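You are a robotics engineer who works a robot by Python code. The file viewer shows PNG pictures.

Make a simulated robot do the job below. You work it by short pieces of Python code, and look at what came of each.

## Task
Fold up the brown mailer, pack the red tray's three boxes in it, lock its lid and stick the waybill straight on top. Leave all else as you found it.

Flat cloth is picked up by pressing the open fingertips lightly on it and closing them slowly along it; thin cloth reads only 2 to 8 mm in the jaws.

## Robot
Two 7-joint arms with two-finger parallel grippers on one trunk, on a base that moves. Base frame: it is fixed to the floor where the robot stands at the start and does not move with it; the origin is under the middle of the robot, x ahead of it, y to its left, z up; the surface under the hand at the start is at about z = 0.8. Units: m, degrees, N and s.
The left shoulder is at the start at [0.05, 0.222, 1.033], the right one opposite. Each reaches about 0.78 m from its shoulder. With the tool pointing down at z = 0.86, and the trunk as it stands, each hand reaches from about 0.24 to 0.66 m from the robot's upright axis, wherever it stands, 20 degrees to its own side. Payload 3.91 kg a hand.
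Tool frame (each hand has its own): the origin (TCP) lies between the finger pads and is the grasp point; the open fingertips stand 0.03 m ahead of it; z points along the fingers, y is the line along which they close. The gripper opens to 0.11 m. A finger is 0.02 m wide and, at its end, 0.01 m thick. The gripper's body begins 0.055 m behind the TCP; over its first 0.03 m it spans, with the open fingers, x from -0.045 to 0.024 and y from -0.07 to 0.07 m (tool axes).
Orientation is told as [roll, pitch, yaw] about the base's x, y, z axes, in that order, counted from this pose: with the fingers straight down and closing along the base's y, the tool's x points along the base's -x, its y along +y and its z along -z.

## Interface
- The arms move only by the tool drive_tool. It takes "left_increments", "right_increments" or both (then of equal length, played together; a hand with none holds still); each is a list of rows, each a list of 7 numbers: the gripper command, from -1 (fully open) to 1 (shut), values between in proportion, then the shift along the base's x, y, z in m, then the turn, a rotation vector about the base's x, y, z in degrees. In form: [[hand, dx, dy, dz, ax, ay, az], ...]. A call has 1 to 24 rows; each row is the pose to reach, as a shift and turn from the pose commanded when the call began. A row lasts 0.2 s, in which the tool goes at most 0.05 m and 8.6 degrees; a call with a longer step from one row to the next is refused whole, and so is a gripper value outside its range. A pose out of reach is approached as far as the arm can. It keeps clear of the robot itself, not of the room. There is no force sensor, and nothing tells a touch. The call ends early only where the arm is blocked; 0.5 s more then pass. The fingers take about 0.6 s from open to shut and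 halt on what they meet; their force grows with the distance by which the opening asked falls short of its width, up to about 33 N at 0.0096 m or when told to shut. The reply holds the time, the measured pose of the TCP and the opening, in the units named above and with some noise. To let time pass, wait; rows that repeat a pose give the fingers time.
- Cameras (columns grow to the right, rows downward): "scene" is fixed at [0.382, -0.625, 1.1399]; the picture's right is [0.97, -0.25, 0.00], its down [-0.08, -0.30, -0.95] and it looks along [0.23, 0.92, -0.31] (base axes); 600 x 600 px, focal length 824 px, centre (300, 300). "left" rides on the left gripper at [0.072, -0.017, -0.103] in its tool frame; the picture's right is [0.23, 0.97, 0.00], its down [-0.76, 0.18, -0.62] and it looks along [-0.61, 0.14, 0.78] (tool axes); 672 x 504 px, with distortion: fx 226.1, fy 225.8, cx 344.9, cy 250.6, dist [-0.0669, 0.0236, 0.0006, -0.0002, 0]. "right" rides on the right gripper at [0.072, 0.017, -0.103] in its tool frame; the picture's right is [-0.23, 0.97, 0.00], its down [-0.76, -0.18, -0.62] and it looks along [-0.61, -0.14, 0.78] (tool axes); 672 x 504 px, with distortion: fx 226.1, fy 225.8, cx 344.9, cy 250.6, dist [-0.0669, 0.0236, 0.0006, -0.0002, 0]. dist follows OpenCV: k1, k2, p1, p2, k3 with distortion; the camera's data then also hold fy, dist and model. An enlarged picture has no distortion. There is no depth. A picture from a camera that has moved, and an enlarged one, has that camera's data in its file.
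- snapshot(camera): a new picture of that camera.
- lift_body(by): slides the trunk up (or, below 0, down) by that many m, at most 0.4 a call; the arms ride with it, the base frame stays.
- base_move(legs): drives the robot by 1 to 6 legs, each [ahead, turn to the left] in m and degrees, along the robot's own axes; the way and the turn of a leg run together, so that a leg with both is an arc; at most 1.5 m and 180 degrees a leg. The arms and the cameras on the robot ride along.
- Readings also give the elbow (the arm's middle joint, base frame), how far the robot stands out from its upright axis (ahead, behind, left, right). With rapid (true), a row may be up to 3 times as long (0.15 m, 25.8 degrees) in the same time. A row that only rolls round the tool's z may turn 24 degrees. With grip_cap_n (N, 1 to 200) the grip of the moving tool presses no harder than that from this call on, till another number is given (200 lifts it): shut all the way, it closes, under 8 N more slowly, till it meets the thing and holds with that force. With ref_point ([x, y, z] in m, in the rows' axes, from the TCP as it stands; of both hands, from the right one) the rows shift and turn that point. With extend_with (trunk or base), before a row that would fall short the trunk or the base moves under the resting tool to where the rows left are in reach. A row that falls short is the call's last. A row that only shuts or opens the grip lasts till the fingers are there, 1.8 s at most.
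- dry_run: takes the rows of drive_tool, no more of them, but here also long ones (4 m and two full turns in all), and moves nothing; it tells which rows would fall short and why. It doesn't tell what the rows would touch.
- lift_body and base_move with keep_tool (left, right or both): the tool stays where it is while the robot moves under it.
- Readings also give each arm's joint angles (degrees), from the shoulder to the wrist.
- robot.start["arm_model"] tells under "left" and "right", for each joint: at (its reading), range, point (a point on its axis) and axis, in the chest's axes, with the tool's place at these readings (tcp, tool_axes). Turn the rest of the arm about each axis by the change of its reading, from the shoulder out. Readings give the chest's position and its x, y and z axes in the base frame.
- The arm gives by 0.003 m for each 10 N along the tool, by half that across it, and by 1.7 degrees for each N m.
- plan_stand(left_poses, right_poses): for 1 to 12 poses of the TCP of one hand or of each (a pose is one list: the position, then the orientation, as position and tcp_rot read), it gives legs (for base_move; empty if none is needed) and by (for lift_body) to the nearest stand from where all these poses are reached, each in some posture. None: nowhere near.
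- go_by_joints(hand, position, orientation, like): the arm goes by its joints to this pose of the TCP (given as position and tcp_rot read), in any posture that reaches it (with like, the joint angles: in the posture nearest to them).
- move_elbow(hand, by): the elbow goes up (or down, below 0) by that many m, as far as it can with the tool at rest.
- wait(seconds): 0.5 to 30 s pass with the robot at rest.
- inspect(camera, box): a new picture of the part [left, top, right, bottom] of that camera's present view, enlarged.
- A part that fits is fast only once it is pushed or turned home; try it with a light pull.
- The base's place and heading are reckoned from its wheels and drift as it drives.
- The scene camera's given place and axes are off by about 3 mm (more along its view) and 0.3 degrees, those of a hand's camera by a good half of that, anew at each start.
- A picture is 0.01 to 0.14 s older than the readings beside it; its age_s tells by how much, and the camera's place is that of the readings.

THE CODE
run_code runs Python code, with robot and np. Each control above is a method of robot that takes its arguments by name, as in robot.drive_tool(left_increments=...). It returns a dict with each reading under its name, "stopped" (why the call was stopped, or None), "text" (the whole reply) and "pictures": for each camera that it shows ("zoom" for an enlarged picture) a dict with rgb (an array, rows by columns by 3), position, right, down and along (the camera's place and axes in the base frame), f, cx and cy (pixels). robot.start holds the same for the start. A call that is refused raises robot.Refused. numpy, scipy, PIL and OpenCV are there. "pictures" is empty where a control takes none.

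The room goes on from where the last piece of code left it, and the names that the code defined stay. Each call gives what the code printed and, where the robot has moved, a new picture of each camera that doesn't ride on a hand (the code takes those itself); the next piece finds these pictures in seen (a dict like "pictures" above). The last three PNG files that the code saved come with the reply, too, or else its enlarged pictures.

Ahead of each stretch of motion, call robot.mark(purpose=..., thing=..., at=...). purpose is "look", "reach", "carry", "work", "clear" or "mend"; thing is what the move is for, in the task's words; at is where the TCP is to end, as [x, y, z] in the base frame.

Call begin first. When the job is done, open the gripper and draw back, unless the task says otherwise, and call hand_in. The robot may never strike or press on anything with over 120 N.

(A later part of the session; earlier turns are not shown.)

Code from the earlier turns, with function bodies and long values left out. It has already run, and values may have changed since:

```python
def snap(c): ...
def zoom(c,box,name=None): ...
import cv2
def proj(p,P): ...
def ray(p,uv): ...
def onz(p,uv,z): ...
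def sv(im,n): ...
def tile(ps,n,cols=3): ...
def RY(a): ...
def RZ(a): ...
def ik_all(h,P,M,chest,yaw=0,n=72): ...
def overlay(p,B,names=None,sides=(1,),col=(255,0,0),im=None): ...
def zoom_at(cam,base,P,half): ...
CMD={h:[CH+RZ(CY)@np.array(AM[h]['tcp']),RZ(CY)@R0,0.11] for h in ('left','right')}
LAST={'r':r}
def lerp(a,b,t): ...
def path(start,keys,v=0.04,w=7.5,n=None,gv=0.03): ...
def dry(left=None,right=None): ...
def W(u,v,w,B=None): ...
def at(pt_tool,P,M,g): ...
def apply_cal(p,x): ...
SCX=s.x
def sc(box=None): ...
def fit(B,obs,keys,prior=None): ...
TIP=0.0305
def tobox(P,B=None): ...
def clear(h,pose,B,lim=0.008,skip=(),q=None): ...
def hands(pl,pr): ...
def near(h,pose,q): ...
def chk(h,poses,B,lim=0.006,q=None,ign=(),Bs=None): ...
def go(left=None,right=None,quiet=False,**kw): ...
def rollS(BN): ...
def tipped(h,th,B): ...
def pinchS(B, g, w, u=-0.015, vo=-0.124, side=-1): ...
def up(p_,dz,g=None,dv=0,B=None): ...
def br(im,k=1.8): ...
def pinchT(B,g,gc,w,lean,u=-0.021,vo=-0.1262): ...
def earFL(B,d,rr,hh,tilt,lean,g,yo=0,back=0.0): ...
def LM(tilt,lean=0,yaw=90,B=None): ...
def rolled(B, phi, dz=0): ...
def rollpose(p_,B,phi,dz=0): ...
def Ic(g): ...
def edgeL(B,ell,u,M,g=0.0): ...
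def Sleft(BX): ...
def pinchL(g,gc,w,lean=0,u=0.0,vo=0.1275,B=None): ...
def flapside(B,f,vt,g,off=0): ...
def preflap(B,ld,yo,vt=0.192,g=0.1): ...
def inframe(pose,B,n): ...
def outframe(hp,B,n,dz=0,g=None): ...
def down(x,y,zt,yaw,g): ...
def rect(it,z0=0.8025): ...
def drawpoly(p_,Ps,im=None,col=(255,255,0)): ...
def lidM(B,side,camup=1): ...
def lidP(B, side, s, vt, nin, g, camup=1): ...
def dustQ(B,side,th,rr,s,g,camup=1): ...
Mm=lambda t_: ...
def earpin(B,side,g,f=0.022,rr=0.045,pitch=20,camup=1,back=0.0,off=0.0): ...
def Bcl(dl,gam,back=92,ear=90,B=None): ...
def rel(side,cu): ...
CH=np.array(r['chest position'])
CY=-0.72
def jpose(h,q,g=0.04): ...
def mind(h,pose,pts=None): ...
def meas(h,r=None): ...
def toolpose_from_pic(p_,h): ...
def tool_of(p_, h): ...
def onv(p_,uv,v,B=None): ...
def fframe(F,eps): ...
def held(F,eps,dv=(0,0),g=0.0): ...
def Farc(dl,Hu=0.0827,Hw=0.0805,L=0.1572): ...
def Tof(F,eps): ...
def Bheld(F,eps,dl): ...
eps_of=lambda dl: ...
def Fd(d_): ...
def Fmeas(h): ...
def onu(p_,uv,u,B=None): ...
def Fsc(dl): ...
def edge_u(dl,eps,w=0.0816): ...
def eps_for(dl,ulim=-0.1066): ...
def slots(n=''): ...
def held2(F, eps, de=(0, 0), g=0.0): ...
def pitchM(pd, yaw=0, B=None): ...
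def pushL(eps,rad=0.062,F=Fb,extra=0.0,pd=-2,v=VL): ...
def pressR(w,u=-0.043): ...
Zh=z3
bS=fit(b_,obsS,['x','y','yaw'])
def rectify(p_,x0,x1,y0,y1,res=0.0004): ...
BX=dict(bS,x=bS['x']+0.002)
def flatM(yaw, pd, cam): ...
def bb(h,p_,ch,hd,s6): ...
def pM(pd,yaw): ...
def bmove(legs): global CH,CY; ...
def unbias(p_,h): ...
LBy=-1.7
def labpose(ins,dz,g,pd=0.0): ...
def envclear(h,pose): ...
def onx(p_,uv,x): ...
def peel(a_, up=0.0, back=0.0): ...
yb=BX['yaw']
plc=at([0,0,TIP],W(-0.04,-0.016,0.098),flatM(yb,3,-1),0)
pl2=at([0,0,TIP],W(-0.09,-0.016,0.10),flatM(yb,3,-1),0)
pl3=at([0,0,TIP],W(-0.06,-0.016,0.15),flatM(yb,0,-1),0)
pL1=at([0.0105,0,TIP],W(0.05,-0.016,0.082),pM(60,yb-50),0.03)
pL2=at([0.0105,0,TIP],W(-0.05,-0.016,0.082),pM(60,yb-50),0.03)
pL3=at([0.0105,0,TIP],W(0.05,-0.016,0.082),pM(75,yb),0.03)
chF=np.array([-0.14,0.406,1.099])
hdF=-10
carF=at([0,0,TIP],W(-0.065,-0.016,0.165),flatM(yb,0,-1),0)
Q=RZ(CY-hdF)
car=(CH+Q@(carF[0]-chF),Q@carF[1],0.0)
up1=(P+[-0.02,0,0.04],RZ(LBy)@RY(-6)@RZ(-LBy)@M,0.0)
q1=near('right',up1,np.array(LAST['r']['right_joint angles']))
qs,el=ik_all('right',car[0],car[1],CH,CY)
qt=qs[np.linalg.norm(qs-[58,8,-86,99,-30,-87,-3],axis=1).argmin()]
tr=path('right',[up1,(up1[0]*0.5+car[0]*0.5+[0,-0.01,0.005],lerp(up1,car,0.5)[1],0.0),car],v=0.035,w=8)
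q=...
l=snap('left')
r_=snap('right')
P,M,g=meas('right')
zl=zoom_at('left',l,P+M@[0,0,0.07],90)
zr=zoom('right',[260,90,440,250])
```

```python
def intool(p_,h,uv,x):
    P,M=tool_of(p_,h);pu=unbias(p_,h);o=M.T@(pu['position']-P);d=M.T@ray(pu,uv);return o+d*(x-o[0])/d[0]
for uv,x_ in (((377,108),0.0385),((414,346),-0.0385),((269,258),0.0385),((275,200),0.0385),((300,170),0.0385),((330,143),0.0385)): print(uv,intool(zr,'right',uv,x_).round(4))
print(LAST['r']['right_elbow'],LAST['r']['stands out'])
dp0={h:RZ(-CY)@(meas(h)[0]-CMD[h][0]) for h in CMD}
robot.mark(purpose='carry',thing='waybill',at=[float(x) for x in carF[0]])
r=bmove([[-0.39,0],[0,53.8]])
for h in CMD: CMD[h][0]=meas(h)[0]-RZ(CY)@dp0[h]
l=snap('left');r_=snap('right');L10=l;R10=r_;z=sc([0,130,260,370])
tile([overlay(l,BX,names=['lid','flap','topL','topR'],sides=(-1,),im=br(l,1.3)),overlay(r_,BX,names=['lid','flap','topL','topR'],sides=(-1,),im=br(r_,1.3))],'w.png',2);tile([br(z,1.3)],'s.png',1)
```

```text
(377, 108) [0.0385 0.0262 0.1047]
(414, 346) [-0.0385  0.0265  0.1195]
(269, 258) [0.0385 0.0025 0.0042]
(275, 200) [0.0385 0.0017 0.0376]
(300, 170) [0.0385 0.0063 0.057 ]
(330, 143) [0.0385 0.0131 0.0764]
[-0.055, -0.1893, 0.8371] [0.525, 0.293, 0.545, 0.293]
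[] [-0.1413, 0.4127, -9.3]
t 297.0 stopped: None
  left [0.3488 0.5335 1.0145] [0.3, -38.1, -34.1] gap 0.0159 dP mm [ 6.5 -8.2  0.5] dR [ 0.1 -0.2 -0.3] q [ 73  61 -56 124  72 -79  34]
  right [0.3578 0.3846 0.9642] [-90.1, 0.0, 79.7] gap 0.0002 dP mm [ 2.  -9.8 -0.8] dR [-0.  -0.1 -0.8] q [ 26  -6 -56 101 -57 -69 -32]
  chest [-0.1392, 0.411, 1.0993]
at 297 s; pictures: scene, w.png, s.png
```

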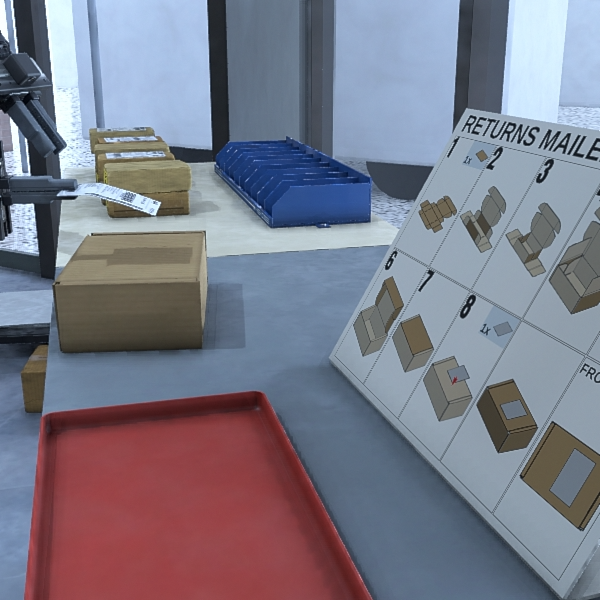

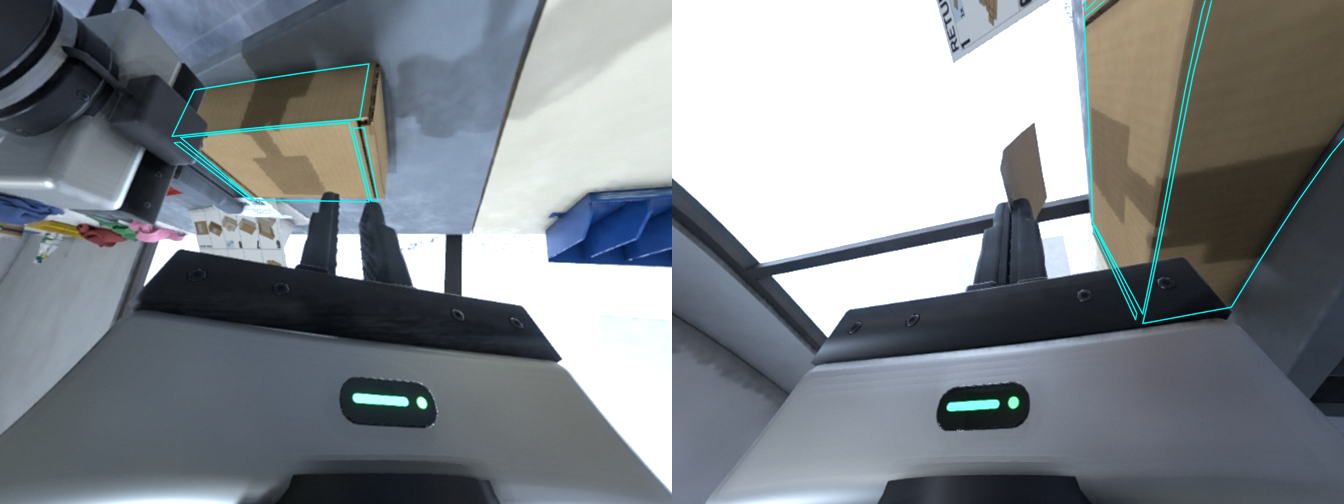

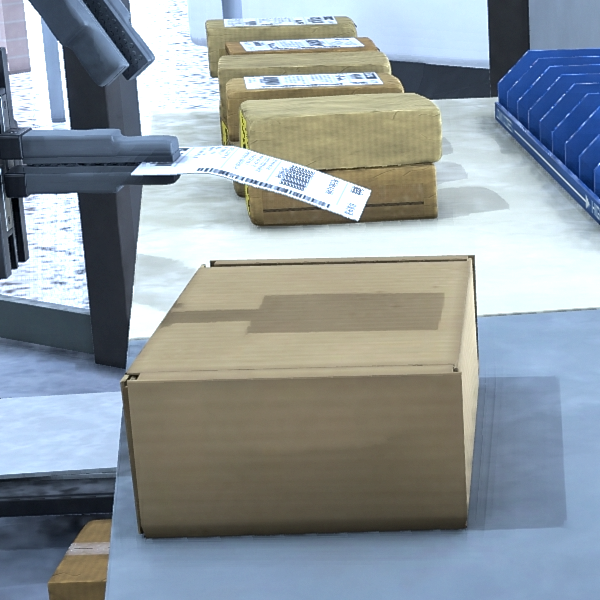

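```python
for h in CMD: CMD[h][1]=meas(h)[1]
zl=zoom('left',[190,50,410,215]);zr=zoom('right',[380,0,672,320]);zs=sc([50,165,180,245]);zs2=sc([40,215,220,365])
tile([br(zl,1.4),br(zr,1.3)],'w.png',2);tile([br(zs,1.0),br(zs2,1.4)],'s.png',2)
```

```text
at 297 s; pictures: w.png, s.png
```

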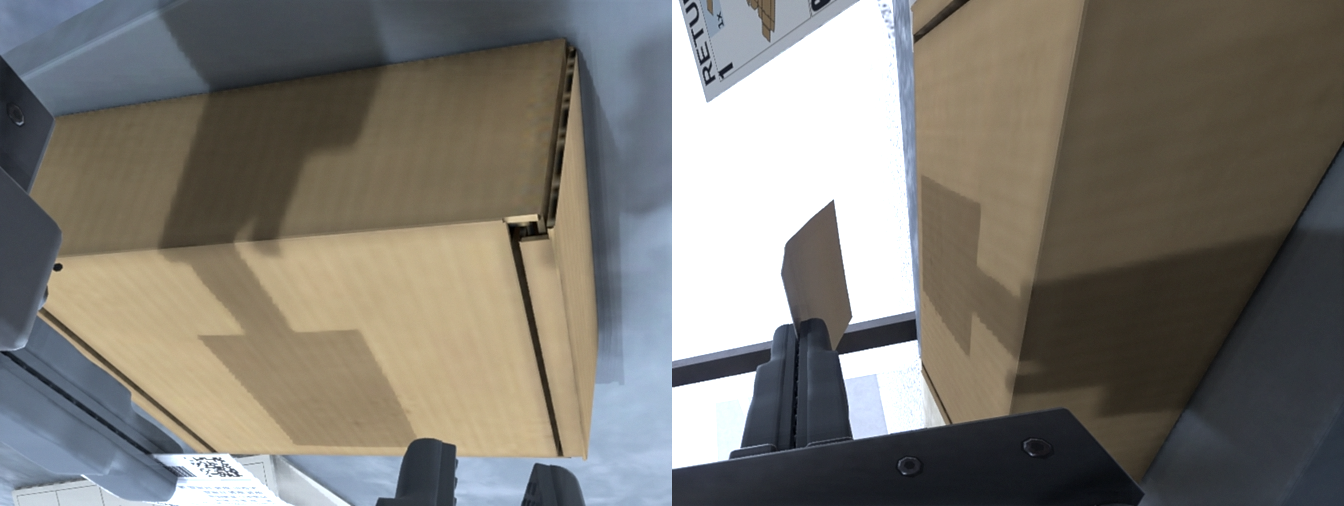

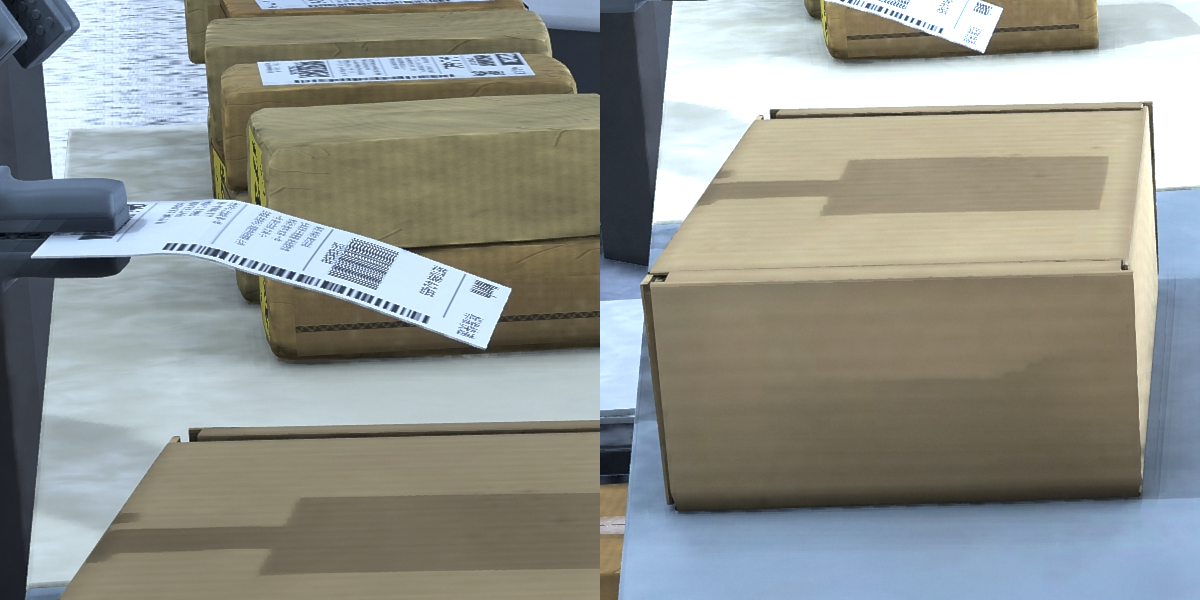

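```python
BS=dict(bS)     # the mailer as the fixed scene camera sees it
zlu=unbias(zl,'left');zru=unbias(zr,'right')
obs=[(zlu,(566,38),'flap',(0.393,0.119,-0.0015)),(zlu,(539,215),'flap',(0.3153,0.119,-0.0015)),(zlu,(556,229),'outL',(-0.0795,0.2025,-0.0015)),(zlu,(586,458),'outL',(0.0795,0.2025,-0.0015)),(zlu,(558,456),'lid',(0.158,0.108,-0.0015)),(zlu,(213,452),'lid',(0.158,-0.108,-0.0015)),(zlu,(598,350),'base',(0.0795,0.1225,-0.001)),(zlu,(507,222),'lid',(0.3153,0.108,-0.0015))]
BH=fit(dict(BX,lid=88.5),obs,['x','y','yaw','zt'])
tile([overlay(zlu,BH,names=['lid','flap','topL','outL'],sides=(-1,),im=br(zl,1.4)),overlay(zru,BH,names=['lid','flap','topL','topR'],sides=(-1,),im=br(zr,1.3))],'w.png',2)
P,M,g=meas('right');print('tips in BH',tobox(P+M@[0,0,TIP],BH).round(4),'tool yaw rel',np.degrees(np.arctan2(*(RZ(-BH['yaw'])@M[:,2])[[1,0]])))
vt=tobox(P+M@[0,0,TIP],BH)[1]
obsS=[(zs2,(53,284),'outR',(-0.0795,-0.2025,-0.0015)),(zs2,(533,273),'outR',(0.0795,-0.2025,-0.0015)),(zs2,(78,511),'base',(-0.0795,-0.1225,-0.001)),(zs2,(541,496),'base',(0.0795,-0.1225,-0.001)),(zs2,(553,103),'outL',(0.0795,0.2025,-0.0015)),(zs2,(171,109),'outL',(-0.0795,0.2025,-0.0015))]
BS=fit(BS,obsS,['x','y','yaw'])
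for k,uv,dv in (('near R',(33,257),-0.0385),('far R',(486,349),-0.0385),('far L',(512,289),0.0385),('tip up',(130,220),-0.01),('kink R',(200,254),-0.0385),('kink L',(240,200),0.0385)): print(k,onv(zs,uv,vt+dv,BS).round(4))
```

```text
{'x': np.float64(0.454), 'y': np.float64(0.381), 'yaw': np.float64(-10.6853), 'zt': np.float64(0.7961)} res mm [[0.1, -0.1], [0.6, -0.7], [0.3, -1.1], [-0.4, 1.8], [-1.5, 1.8], [2.0, 0.4], [-1.2, -9.6], [0.1, 0.5]]
tips in BH [-0.0647 -0.0141  0.1682] tool yaw rel 0.385340217063519
{'x': np.float64(0.4524), 'y': np.float64(0.3751), 'yaw': np.float64(-10.6603)} res mm [[-0.9, -0.1], [0.8, -0.3], [-1.6, -0.2], [1.2, 0.1], [0.8, -0.7], [-0.5, -0.0]]
near R [-0.0834 -0.0526  0.1672]
far R [ 0.0268 -0.0526  0.1419]
far L [0.0274 0.0244 0.1418]
tip up [-0.0642 -0.0241  0.171 ]
kink R [-0.0425 -0.0526  0.1673]
kink L [-0.0437  0.0244  0.1673]
at 297 s; pictures: w.png
```

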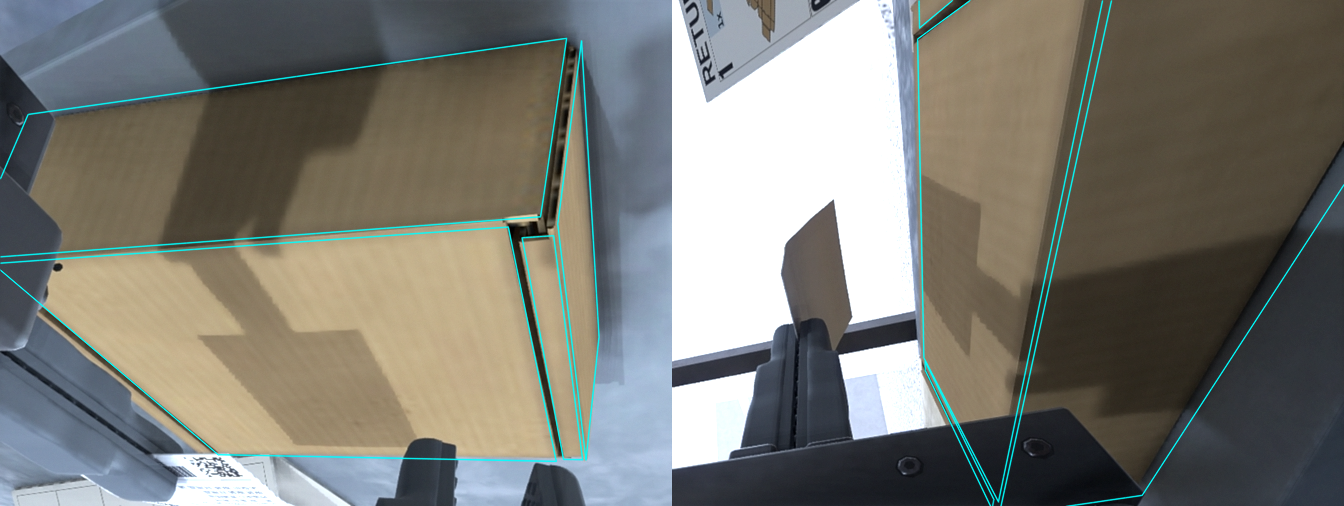

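```python
BP=dict(BH,zt=0.9642-0.1672)      # placing frame: w as the scene camera reads it
P,M,g=meas('right');tip0=tobox(P+M@[0,0,TIP],BP);print(tip0)
yP=BP['yaw']+0.35
def labR(u,w,pd,g=0.0,v=-0.016): return at([0,0,TIP],W(u,v,w,BP),flatM(yP,pd,-1),g)
def dabL(u,w,v=-0.016,g=0.034,pd=70): return at([0.0105,0,TIP],W(u,v,w,BP),pM(pd,BP['yaw']),g)
hov=labR(-0.0355,0.1135,0)
kL1=at([0.0105,0,TIP],W(0.01,0.09,0.20,BP),pM(62,BP['yaw']-12),0.026);kL2=dabL(0.046,0.15)
tl=path('left',[kL1,kL2],v=0.032);tr=path('right',[hov],v=0.02);tr=tr+[tr[-1]]*(len(tl)-len(tr))
Bc_=dict(BP,lid=88.5)
print([hands(a_,b_) for a_,b_ in zip(tl,tr)]);chk('left',tl,Bc_);chk('right',tr,Bc_)
fin=labR(-0.0395,0.0945,7);print(hands(dabL(0.046,0.079),fin),hands(dabL(0.028,0.079),fin),clear('right',fin,Bc_,0.006))
dry(left=tl+[dabL(0.046,0.11),dabL(0.046,0.078)],right=tr+[fin])
```

```text
[-0.0647 -0.0141  0.1673]
[(np.float64(0.081), 'right', 'body', 'body'), (np.float64(0.082), 'left', 'body', 'body'), (np.float64(0.09), 'left', 'body', 'body'), (np.float64(0.107), 'left', 'body', 'body'), (np.float64(0.11), 'left', 'f-tip', 'f-tip'), (np.float64(0.092), 'left', 'f-tip', 'f-tip'), (np.float64(0.082), 'right', 'f-tip', 'f-tip'), (np.float64(0.081), 'left', 'f-tip', 'f-tip'), (np.float64(0.081), 'right', 'body', 'cam')]
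left 8 [ 87.   4. -68.  49.  60. -89.  39.] []
right 8 [ 24.  -6. -54.  91. -62. -61. -22.] []
(np.float64(0.027), 'left', 'cam', 'body') (np.float64(0.018), 'right', 'body', 'cam') [('f+tip', 'lid', 3), ('f+mid', 'front', 5), ('f+mid', 'lid', 1), ('f+mid', 'flap', 2)]
dry 11 every row is in reach
at 297 s; pictures: scene
```

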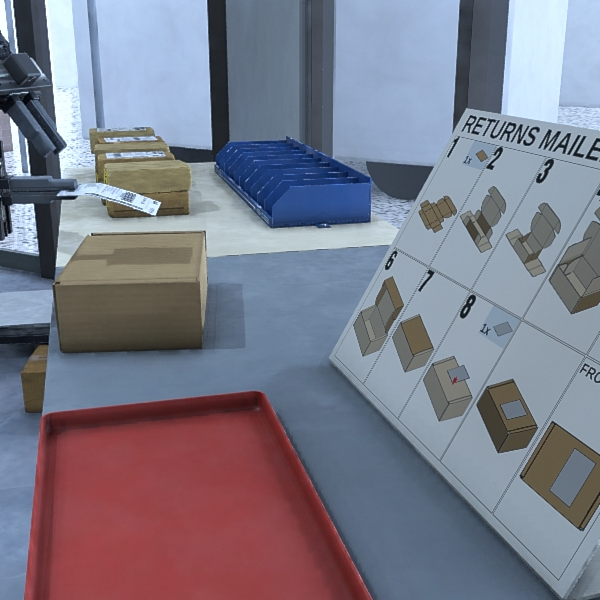

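```python
def dabL(u,w,v=-0.016,g=0.034,pd=73): return at([0.0105,0,TIP],W(u,v,w,BP),pM(pd,BP['yaw']),g)
kL2=dabL(0.046,0.14)
tl=path('left',[kL1,kL2],v=0.032);tr=path('right',[hov],v=0.012)
robot.mark(purpose='carry',thing='waybill',at=[float(x) for x in hov[0]])
r=go(left=tl,right=tr)
l=snap('left');L11=l;zl=zoom('left',[180,0,520,255]);zs=sc([50,195,210,300])
tile([br(l,1.2),br(zl,1.2)],'w.png',2);tile([br(zs,1.1)],'s.png',1)
```

```text
NOTE ["left joints allow a turn about the tool's z of: [210.0, -140.0]", "right joints allow a turn about the tool's z of: [30.0, -230.0]"]
t 299.9 stopped: None
  left [0.4988 0.3543 0.9691] [-0.2, -16.8, -10.7] gap 0.0343 dP mm [ 1.5 -2.2 -0.1] dR [-0.2  0.2 -0.1] q [ 87   1 -67  42  61 -89  36]
  right [0.3856 0.3774 0.9104] [-90.1, 0.0, 79.8] gap 0.0002 dP mm [-0.5  0.1 -0.1] dR [-0.  -0.1  0.1] q [ 26  -4 -56  91 -60 -62 -21]
  chest [-0.1392, 0.411, 1.0993]
at 300 s; pictures: scene, w.png, s.png
```

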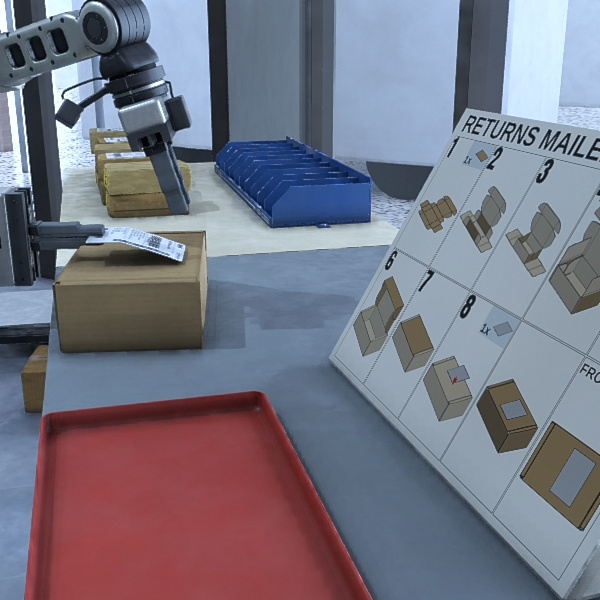

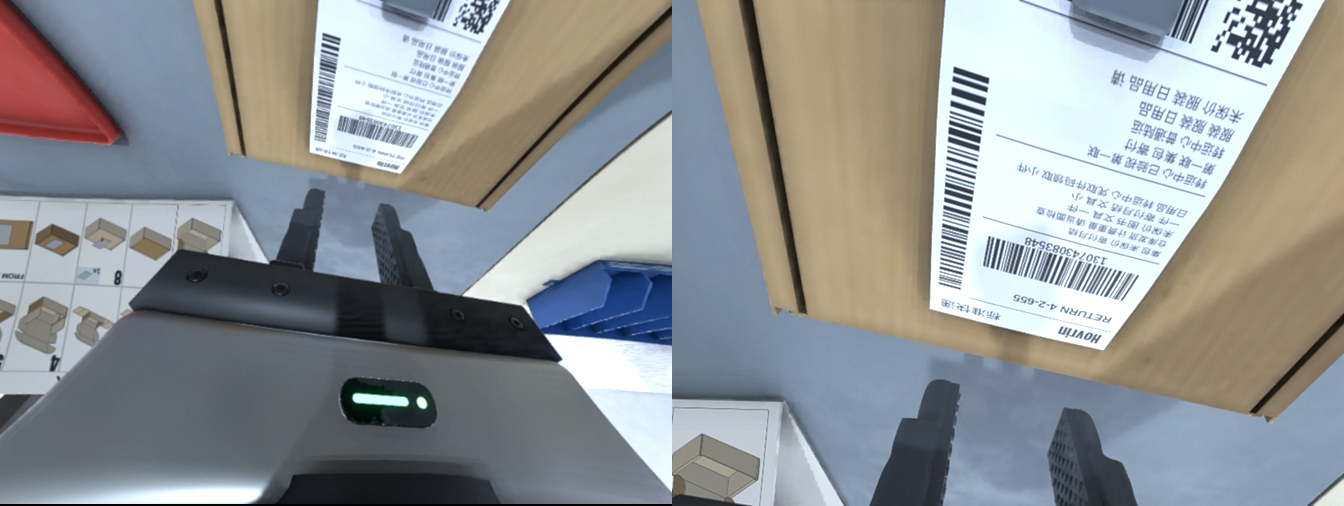

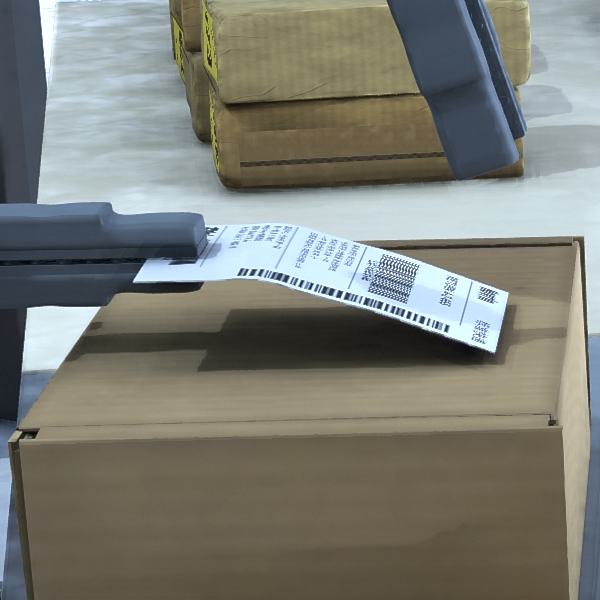

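```python
zlu=unbias(zl,'left')
sR=onv(zs,(495,353),-0.0545,BS);sL=onv(zs,(509,293),0.0225,BS);print('scene',sR.round(4),sL.round(4),onv(zs,(134,282),-0.0545,BS).round(4),'lid back',onv(zs,(549,415),-0.108,BS).round(4),onv(zs,(574,246),0.108,BS).round(4),'lid front',onv(zs,(20,430),-0.108,BS).round(4))
cR=onz(zlu,(134,315),BP['zt']+0.081);cL=onz(zlu,(580,413),BP['zt']+0.081);e_v=(cL-cR)/np.linalg.norm(cL-cR);e_u=np.cross(e_v,[0,0,1]);mid=(cL+cR)/2
print('lid width',np.linalg.norm(cL-cR).round(4),tobox(mid,BP).round(4),np.degrees(np.arctan2(e_u[1],e_u[0])))
for uv in ((258,309),(432,350)):
    X=onz(zlu,uv,BP['zt']+0.5*(sR[2]+sL[2]))-mid;print('from lid back edge',round(X@e_u,4),'v',round(X@e_v,4))
```

```text
scene [ 0.0554 -0.0545  0.086 ] [0.056  0.0225 0.086 ] [-0.0553 -0.0545  0.1115] lid back [ 0.0742 -0.108   0.0809] [0.0753 0.108  0.0816] lid front [-0.0825 -0.108   0.0801]
lid width 0.2206 [0.0738 0.0023 0.081 ] -9.828611279629285
from lid back edge -0.0198 v -0.0557
from lid back edge -0.0193 v 0.0213
at 300 s; pictures: none, as the robot has not moved
```

```python
dz=0.002
tr=[labR(-0.0358,0.106+dz,0),labR(-0.038,0.1005+dz,3.5),labR(-0.0402,0.0952+dz,7)]
tl=[dabL(0.045,0.125),dabL(0.045,0.11),dabL(0.045,0.097)]
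robot.mark(purpose='work',thing='waybill',at=[float(x) for x in tr[-1][0]])
r=go(left=tl,right=tr)
l=snap('left');zl=zoom('left',[180,0,520,255]);zs=sc([50,195,210,300]);zr=zoom('right',[270,90,430,230])
tile([br(zl,1.1),br(zr,1.3)],'w.png',2);tile([br(zs,1.1)],'s.png',1)
```

```text
NOTE ["left joints allow a turn about the tool's z of: [210.0, -140.0]", "right joints allow a turn about the tool's z of: [10.0, -230.0]"]
t 301.0 stopped: None
  left [0.4975 0.3555 0.9251] [-0.1, -16.9, -10.7] gap 0.0343 dP mm [ 1.2 -1.2 -1.1] dR [-0.1  0.1 -0. ] q [ 84   3 -71  44  62 -85  38]
  right [0.3826 0.3761 0.8983] [-83.2, 0.2, 79.8] gap 0.0002 dP mm [ 0.9 -2.   0.4] dR [-0.2 -0.2  0.1] q [ 24  -5 -54  93 -54 -64 -27]
  chest [-0.1392, 0.411, 1.0996]
at 301 s; pictures: scene, w.png, s.png
```

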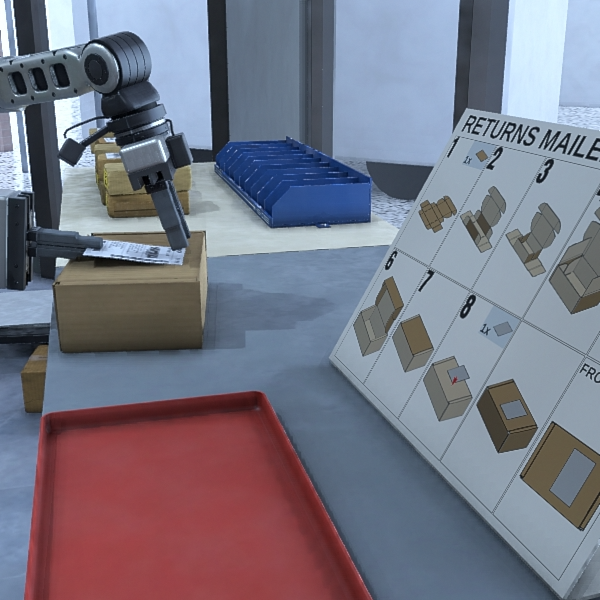

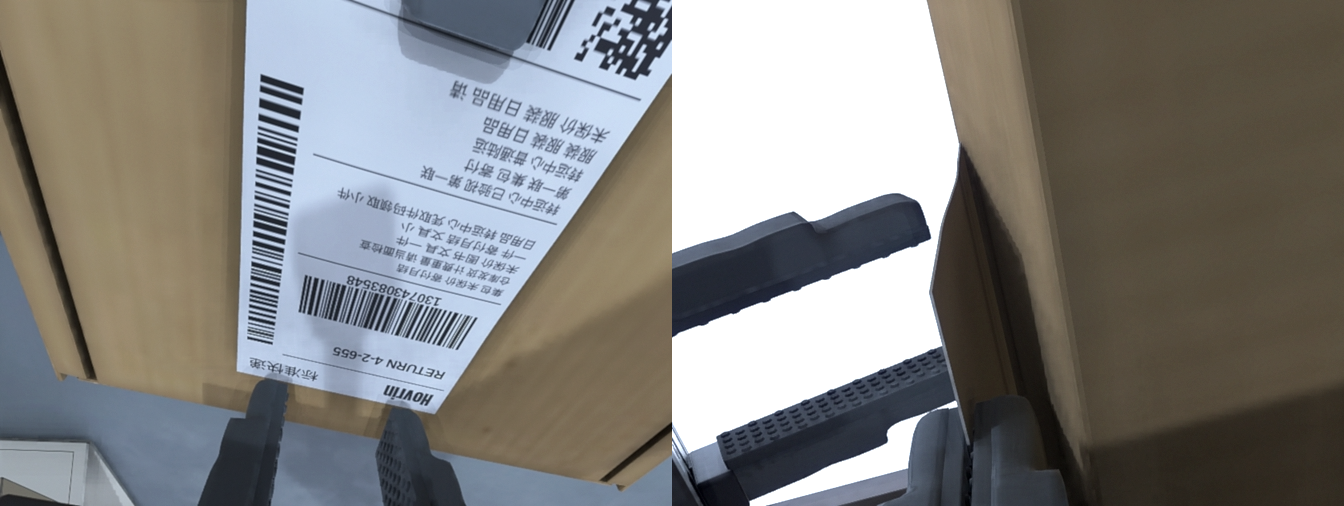

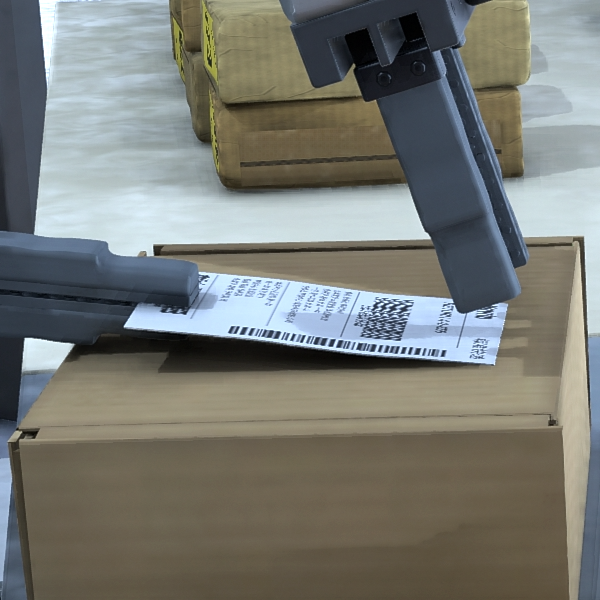

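```python
ft=onv(zs,(463,311),-0.016-0.017-0.007,BS);print('left finger edge',ft.round(4),'far R',onv(zs,(495,365),-0.0555,BS).round(4),'near R',onv(zs,(124,328),-0.0555,BS).round(4))
dW=0.097-ft[2];print(dW)
wc=0.081+dW
robot.mark(purpose='work',thing='waybill',at=[float(x) for x in dabL(0.045,wc-0.004)[0]])
r=go(left=[dabL(0.045,wc+0.004),dabL(0.045,wc-0.004)])
zl=zoom('left',[180,0,520,255]);zs=sc([50,195,210,300])
tile([br(zl,1.1),br(zs,1.1)],'w.png',2)
```

```text
left finger edge [ 0.0449 -0.04    0.0962] far R [ 0.0553 -0.0555  0.0823] near R [-0.0593 -0.0555  0.097 ]
0.0008101344117149856
NOTE ["left joints allow a turn about the tool's z of: [210.0, -140.0]"]
t 301.6 stopped: None
  left [0.497  0.3546 0.9124] [-0.2, -17.2, -10.7] gap 0.0343 dP mm [ 0.7 -2.1  5.4] dR [-0.2 -0.2 -0.1] q [ 82   3 -71  44  61 -83  38]
  right [0.3829 0.376  0.8985] [-83.2, 0.1, 79.8] gap 0.0002 dP mm [ 1.2 -2.1  0.6] dR [-0.1 -0.2  0.1] q [ 24  -5 -54  92 -54 -64 -27]
  chest [-0.1404, 0.4113, 1.0993]
at 302 s; pictures: scene, w.png
```

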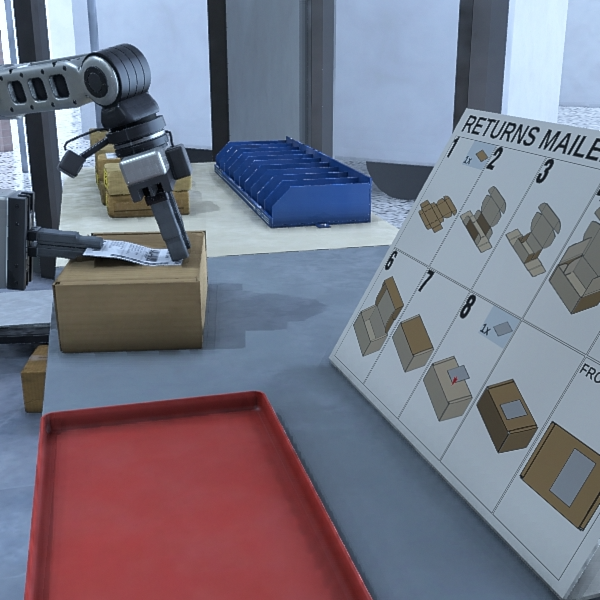

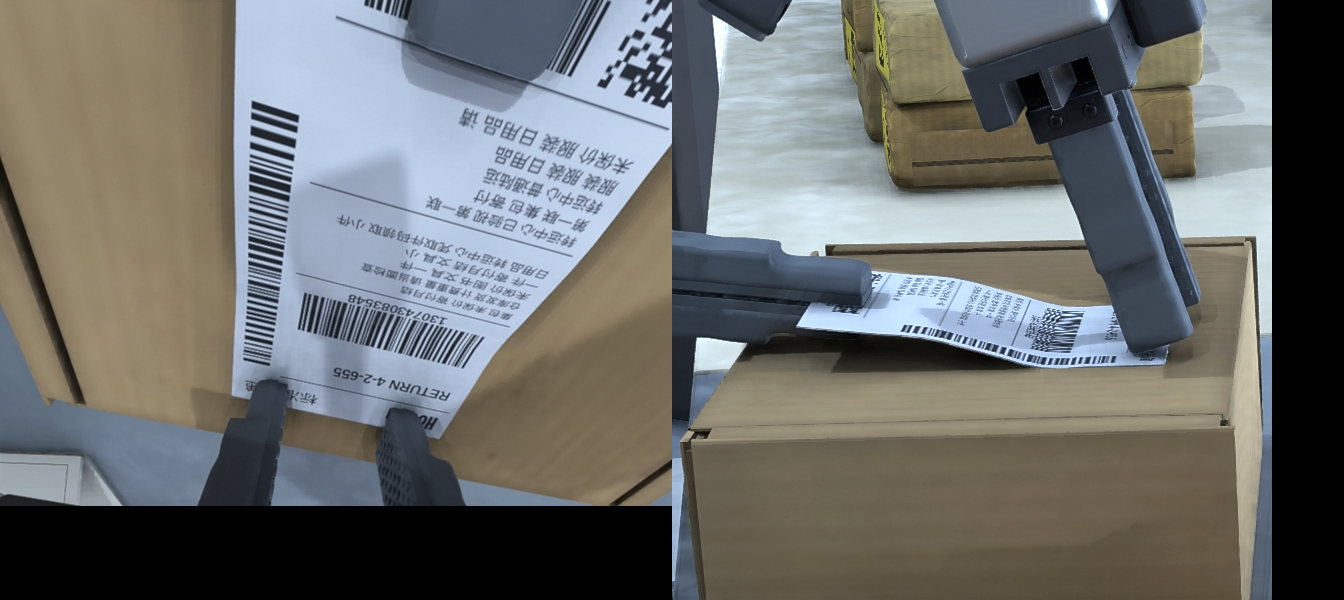

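```python
o0=labR(-0.0402,0.0952+dz+0.002,7,0.007)
tr=[o0,o0,labR(-0.05,0.0952+dz+0.003,7,0.008),labR(-0.07,0.0952+dz+0.005,7,0.01),labR(-0.095,0.105,6,0.016),labR(-0.125,0.108,5,0.024,v=-0.03)]
print([hands(CMD['left'],p_)[0] for p_ in tr])
robot.mark(purpose='clear',thing='waybill',at=[float(x) for x in tr[-1][0]])
r=go(right=tr)
zl=zoom('left',[150,0,560,255]);zs=sc([50,195,210,300]);zr=zoom('right',[270,90,430,230])
tile([br(zl,1.1),br(zr,1.3)],'w.png',2);tile([br(zs,1.1)],'s.png',1)
```

```text
[np.float64(0.033), np.float64(0.033), np.float64(0.041), np.float64(0.054), np.float64(0.057), np.float64(0.068)]
NOTE ["right joints allow a turn about the tool's z of: [0.0, -230.0]"]
t 303.9 stopped: None
  left [0.4969 0.3546 0.9125] [-0.2, -17.2, -10.7] gap 0.0343 dP mm [ 0.6 -2.1  5.5] dR [-0.2 -0.2 -0.1] q [ 82   3 -71  44  61 -83  38]
  right [0.2979 0.3785 0.9077] [-85.0, 0.1, 79.8] gap 0.0241 dP mm [ 2.2 -1.6  0. ] dR [-0.1  0.   0.1] q [ 14  -1 -60 109 -61 -71 -30]
  chest [-0.1405, 0.4113, 1.0991]
at 304 s; pictures: scene, w.png, s.png
```

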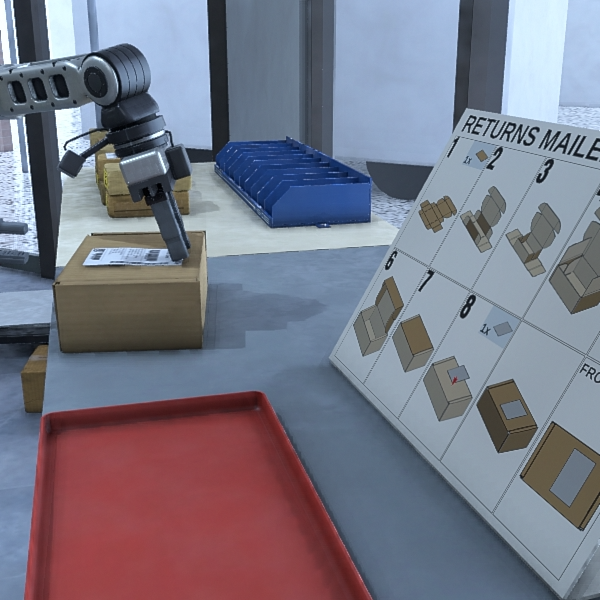

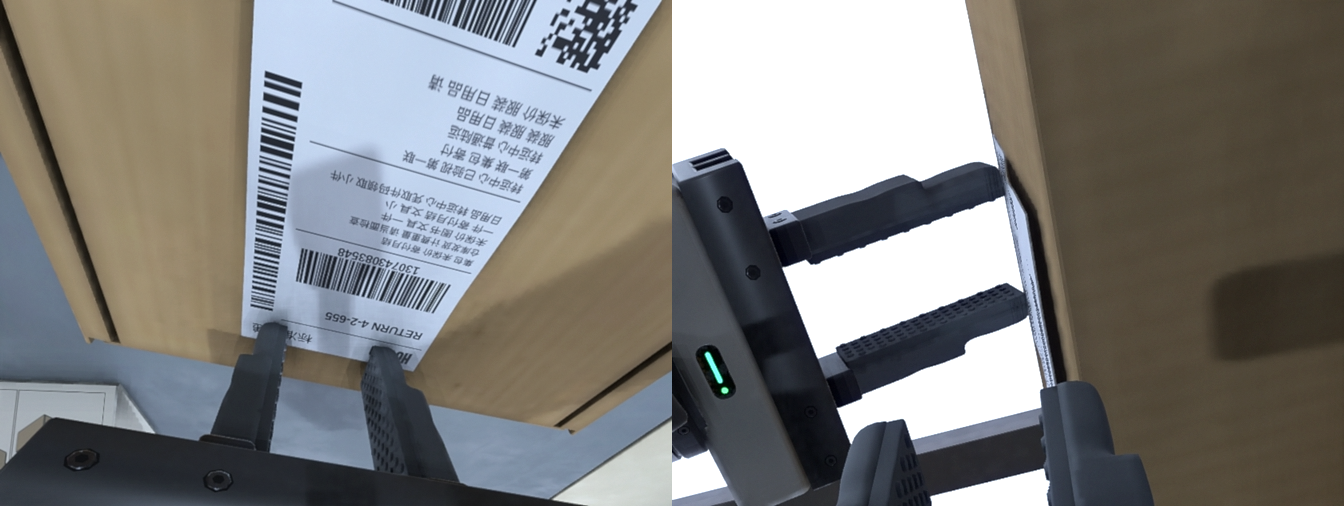

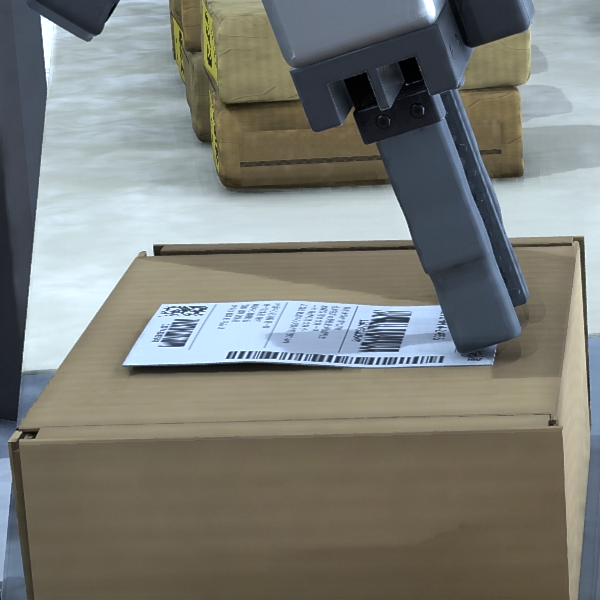

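```python
hi=wc+0.011;lo=wc-0.0035
tl=[dabL(0.044,hi),dabL(0.016,hi+0.003),dabL(-0.001,hi-0.002),dabL(-0.002,lo),dabL(-0.002,lo),dabL(-0.003,hi),dabL(-0.028,hi+0.003),dabL(-0.045,hi-0.002),dabL(-0.046,lo),dabL(-0.046,lo),dabL(-0.047,hi),dabL(-0.052,hi+0.025)]
tr=path('right',[labR(-0.135,0.112,5,0.06,v=-0.13)],v=0.025)
tr=tr+[tr[-1]]*(len(tl)-len(tr))
print([hands(a_,b_)[0] for a_,b_ in zip(tl,tr)]);chk('right',tr,Bc_,lim=0.01)
robot.mark(purpose='work',thing='waybill',at=[float(x) for x in tl[8][0]])
r=go(left=tl,right=tr)
l=snap('left');r_=snap('right');zs=sc([50,195,210,300]);zq=sc([75,235,195,280]);zr=zoom_at('right',r_,W(0,-0.016,0.081,BP),70)
tile([br(l,1.1),br(zr,1.2)],'w.png',2);tile([br(zs,1.1),br(zq,1.0)],'s.png',2)
```

```text
[np.float64(0.079), np.float64(0.067), np.float64(0.058), np.float64(0.059), np.float64(0.074), np.float64(0.081), np.float64(0.078), np.float64(0.066), np.float64(0.063), np.float64(0.063), np.float64(0.065), np.float64(0.074)]
right 11 [ 10.  17. -56. 126. -54. -71. -30.] []
NOTE ["left joints allow a turn about the tool's z of: [230.0, -130.0]", "right joints allow a turn about the tool's z of: [50.0, -240.0]"]
t 307.2 stopped: None
  left [0.401  0.3743 0.9472] [0.0, -17.0, -10.7] gap 0.0343 dP mm [-0.  -0.4  0.2] dR [ 0.  0. -0.] q [ 80  17 -70  83  63 -97  58]
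  right [0.2677 0.2829 0.912 ] [-84.9, 0.0, 79.9] gap 0.0602 dP mm [ 0.4 -0.8  0.3] dR [0.  0.1 0.2] q [  9  17 -55 126 -53 -70 -31]
  chest [-0.1384, 0.4105, 1.0988]
at 307 s; pictures: scene, w.png, s.png
```

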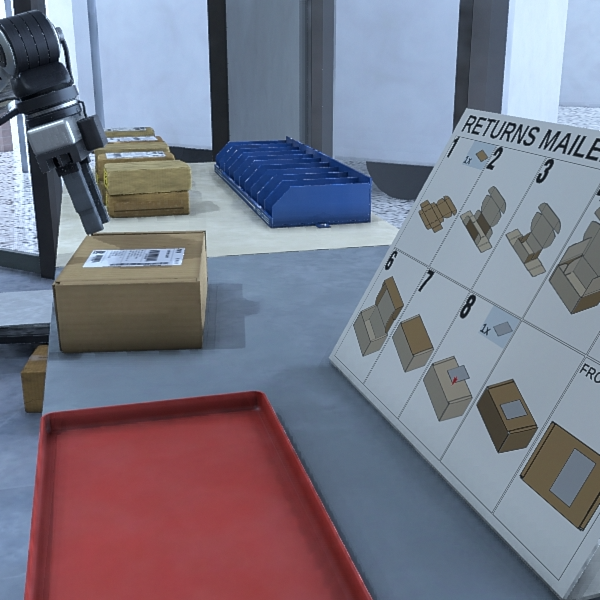

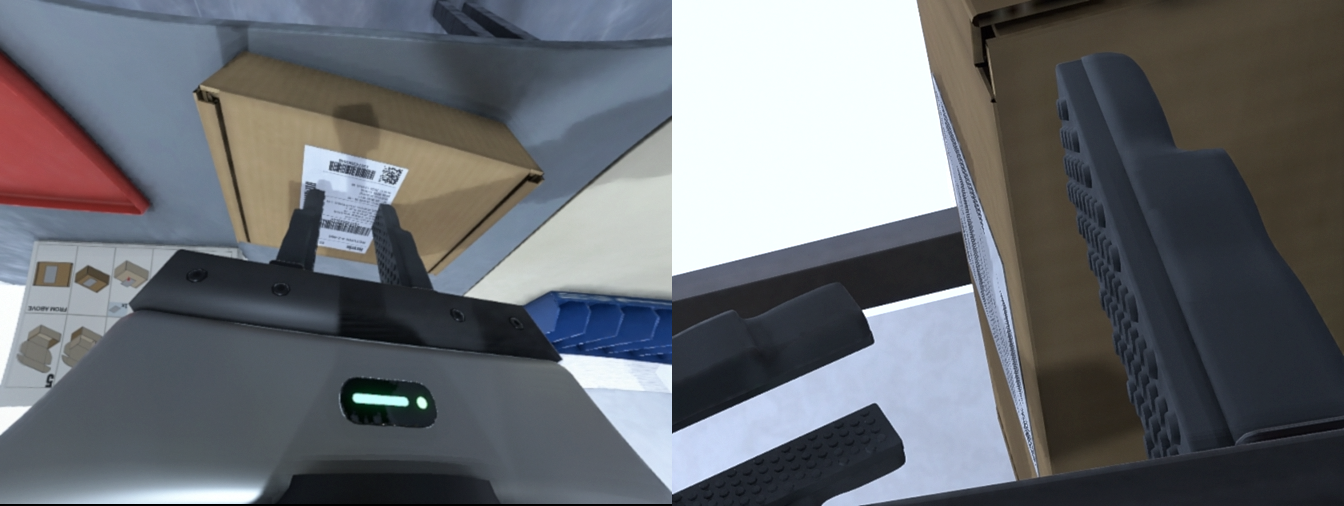

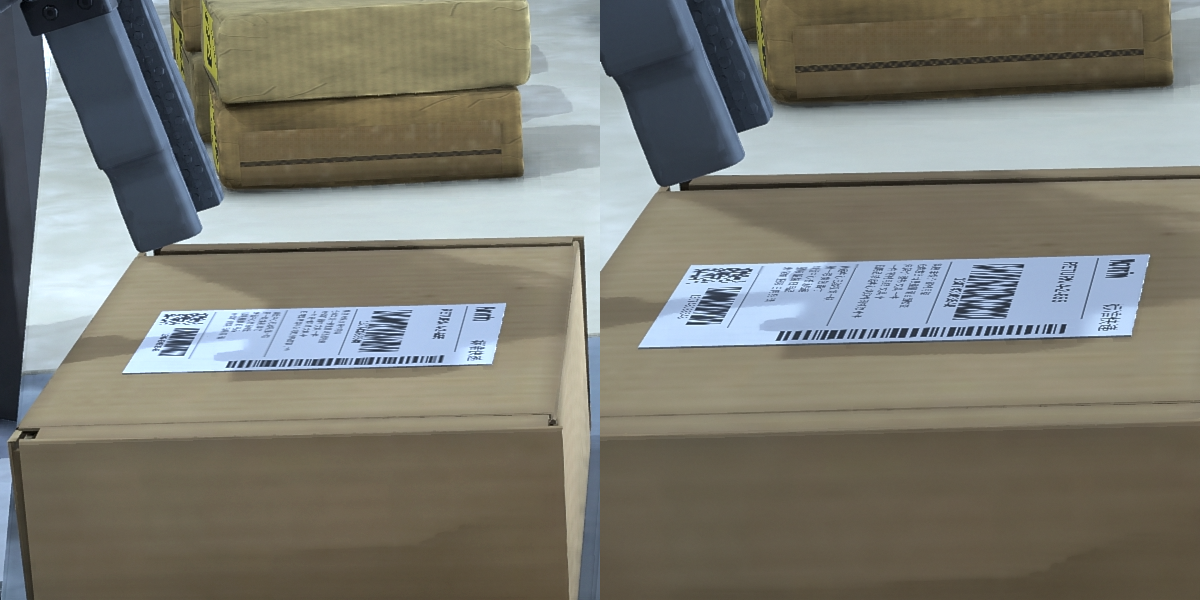

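```python
lu=unbias(zoom('left',[170,30,570,330]),'left')
us=np.arange(0.10,-0.10,-0.00025);vs=np.arange(0.14,-0.14,-0.00025)
V_,U_=np.meshgrid(vs,us);Pw=np.stack([U_,V_,np.full_like(U_,0.082)],-1)@RZ(BP['yaw']).T+[BP['x'],BP['y'],BP['zt']]
uv=proj(lu,Pw.reshape(-1,3)).reshape(*U_.shape,2).astype(np.float32)
top=cv2.remap(lu['rgb'],uv[...,0],uv[...,1],cv2.INTER_CUBIC);sv(top,'w.png')
C4=np.array([onz(apply_cal(zq,SCX),uv_,BS['zt']+0.0818) for uv_ in ((39,348),(533,336),(551,255),(92,266))]);C4=np.array([tobox(c_,BS) for c_ in C4]);print(C4.round(4))
print('long edges',[round(np.degrees(np.arctan2(*(C4[j]-C4[i])[[1,0]])),1) for i,j in ((0,1),(3,2))],'short edges',[round(np.degrees(np.arctan2(-(C4[j]-C4[i])[0],(C4[j]-C4[i])[1])),1) for i,j in ((0,3),(1,2))])
z3=sc([10,250,110,360]);tile([br(Zh,1.6),br(z3,1.6)],'s.png',2)
```

```text
[[-0.0612 -0.0538  0.0818]
 [ 0.0546 -0.053   0.0818]
 [ 0.055   0.0241  0.0818]
 [-0.0606  0.0227  0.0818]]
long edges [np.float64(0.4), np.float64(0.7)] short edges [np.float64(-0.4), np.float64(-0.3)]
at 307 s; pictures: w.png, s.png
```

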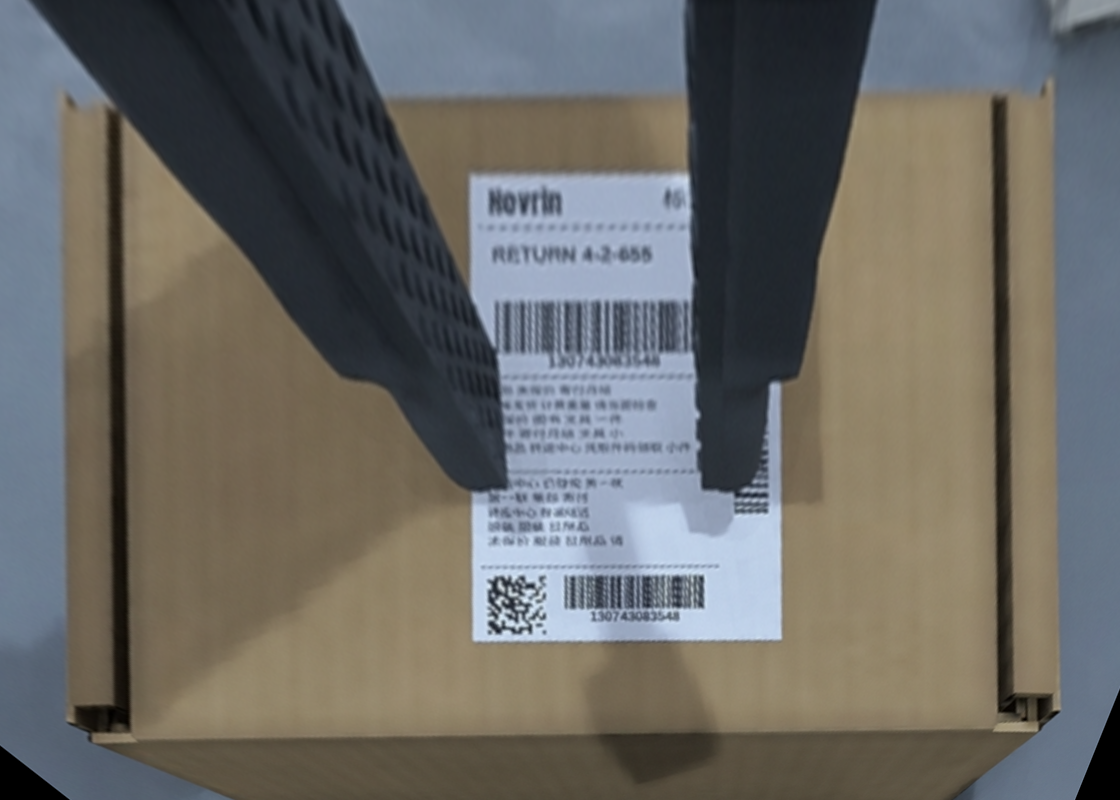

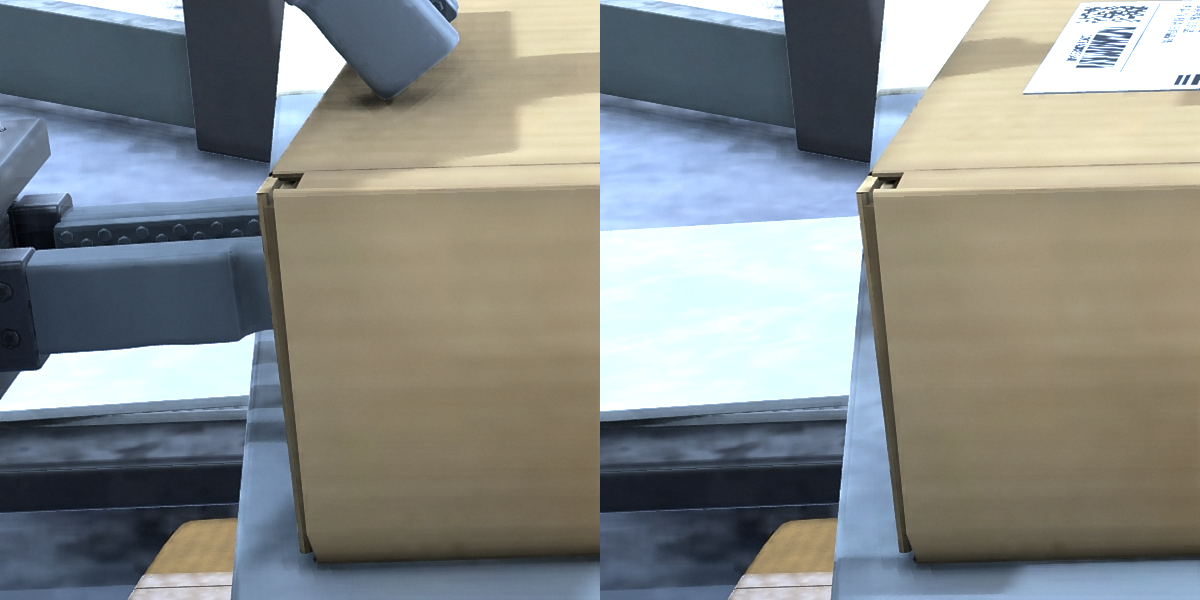

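```python
eL=dabL(-0.11,0.19,v=0.10,g=0.11,pd=68);eR=labR(-0.14,0.14,10,0.11,v=-0.21)
tl=path('left',[eL],v=0.035);tr=path('right',[eR],v=0.03,n=len(tl))
print([hands(a_,b_)[0] for a_,b_ in zip(tl,tr)],clear('right',eR,Bc_,0.04),clear('left',eL,Bc_,0.04))
robot.mark(purpose='clear',thing='mailer',at=[float(x) for x in eL[0]])
r=go(left=tl,right=tr)
ps=sc();l=snap('left');r_=snap('right')
tile([robot.start['pictures']['scene'],ps],'s.png',2)
zl=zoom_at('left',l,W(0,0,0.06,BP),150);tile([br(l,1.2),br(zl,1.2)],'w.png',2)
```

```text
[np.float64(0.098), np.float64(0.131), np.float64(0.167), np.float64(0.199), np.float64(0.228)] [] []
NOTE ["left joints allow a turn about the tool's z of: [230.0, -120.0]", "right joints allow a turn about the tool's z of: [90.0, -220.0]"]
t 308.7 stopped: None
  left [0.365  0.4991 1.019 ] [-0.2, -22.1, -10.8] gap 0.1101 dP mm [ 2.2 -0.8 -0.2] dR [-0.2 -0.1 -0.2] q [  84   42  -64  108   73 -102   59]
  right [0.2487 0.2045 0.9427] [-79.8, -0.1, 80.0] gap 0.11 dP mm [ 0.8 -1.5  0.4] dR [0.1 0.2 0.3] q [  8  30 -43 141 -34 -74 -37]
  chest [-0.1382, 0.4104, 1.0992]
at 309 s; pictures: scene, s.png, w.png
```

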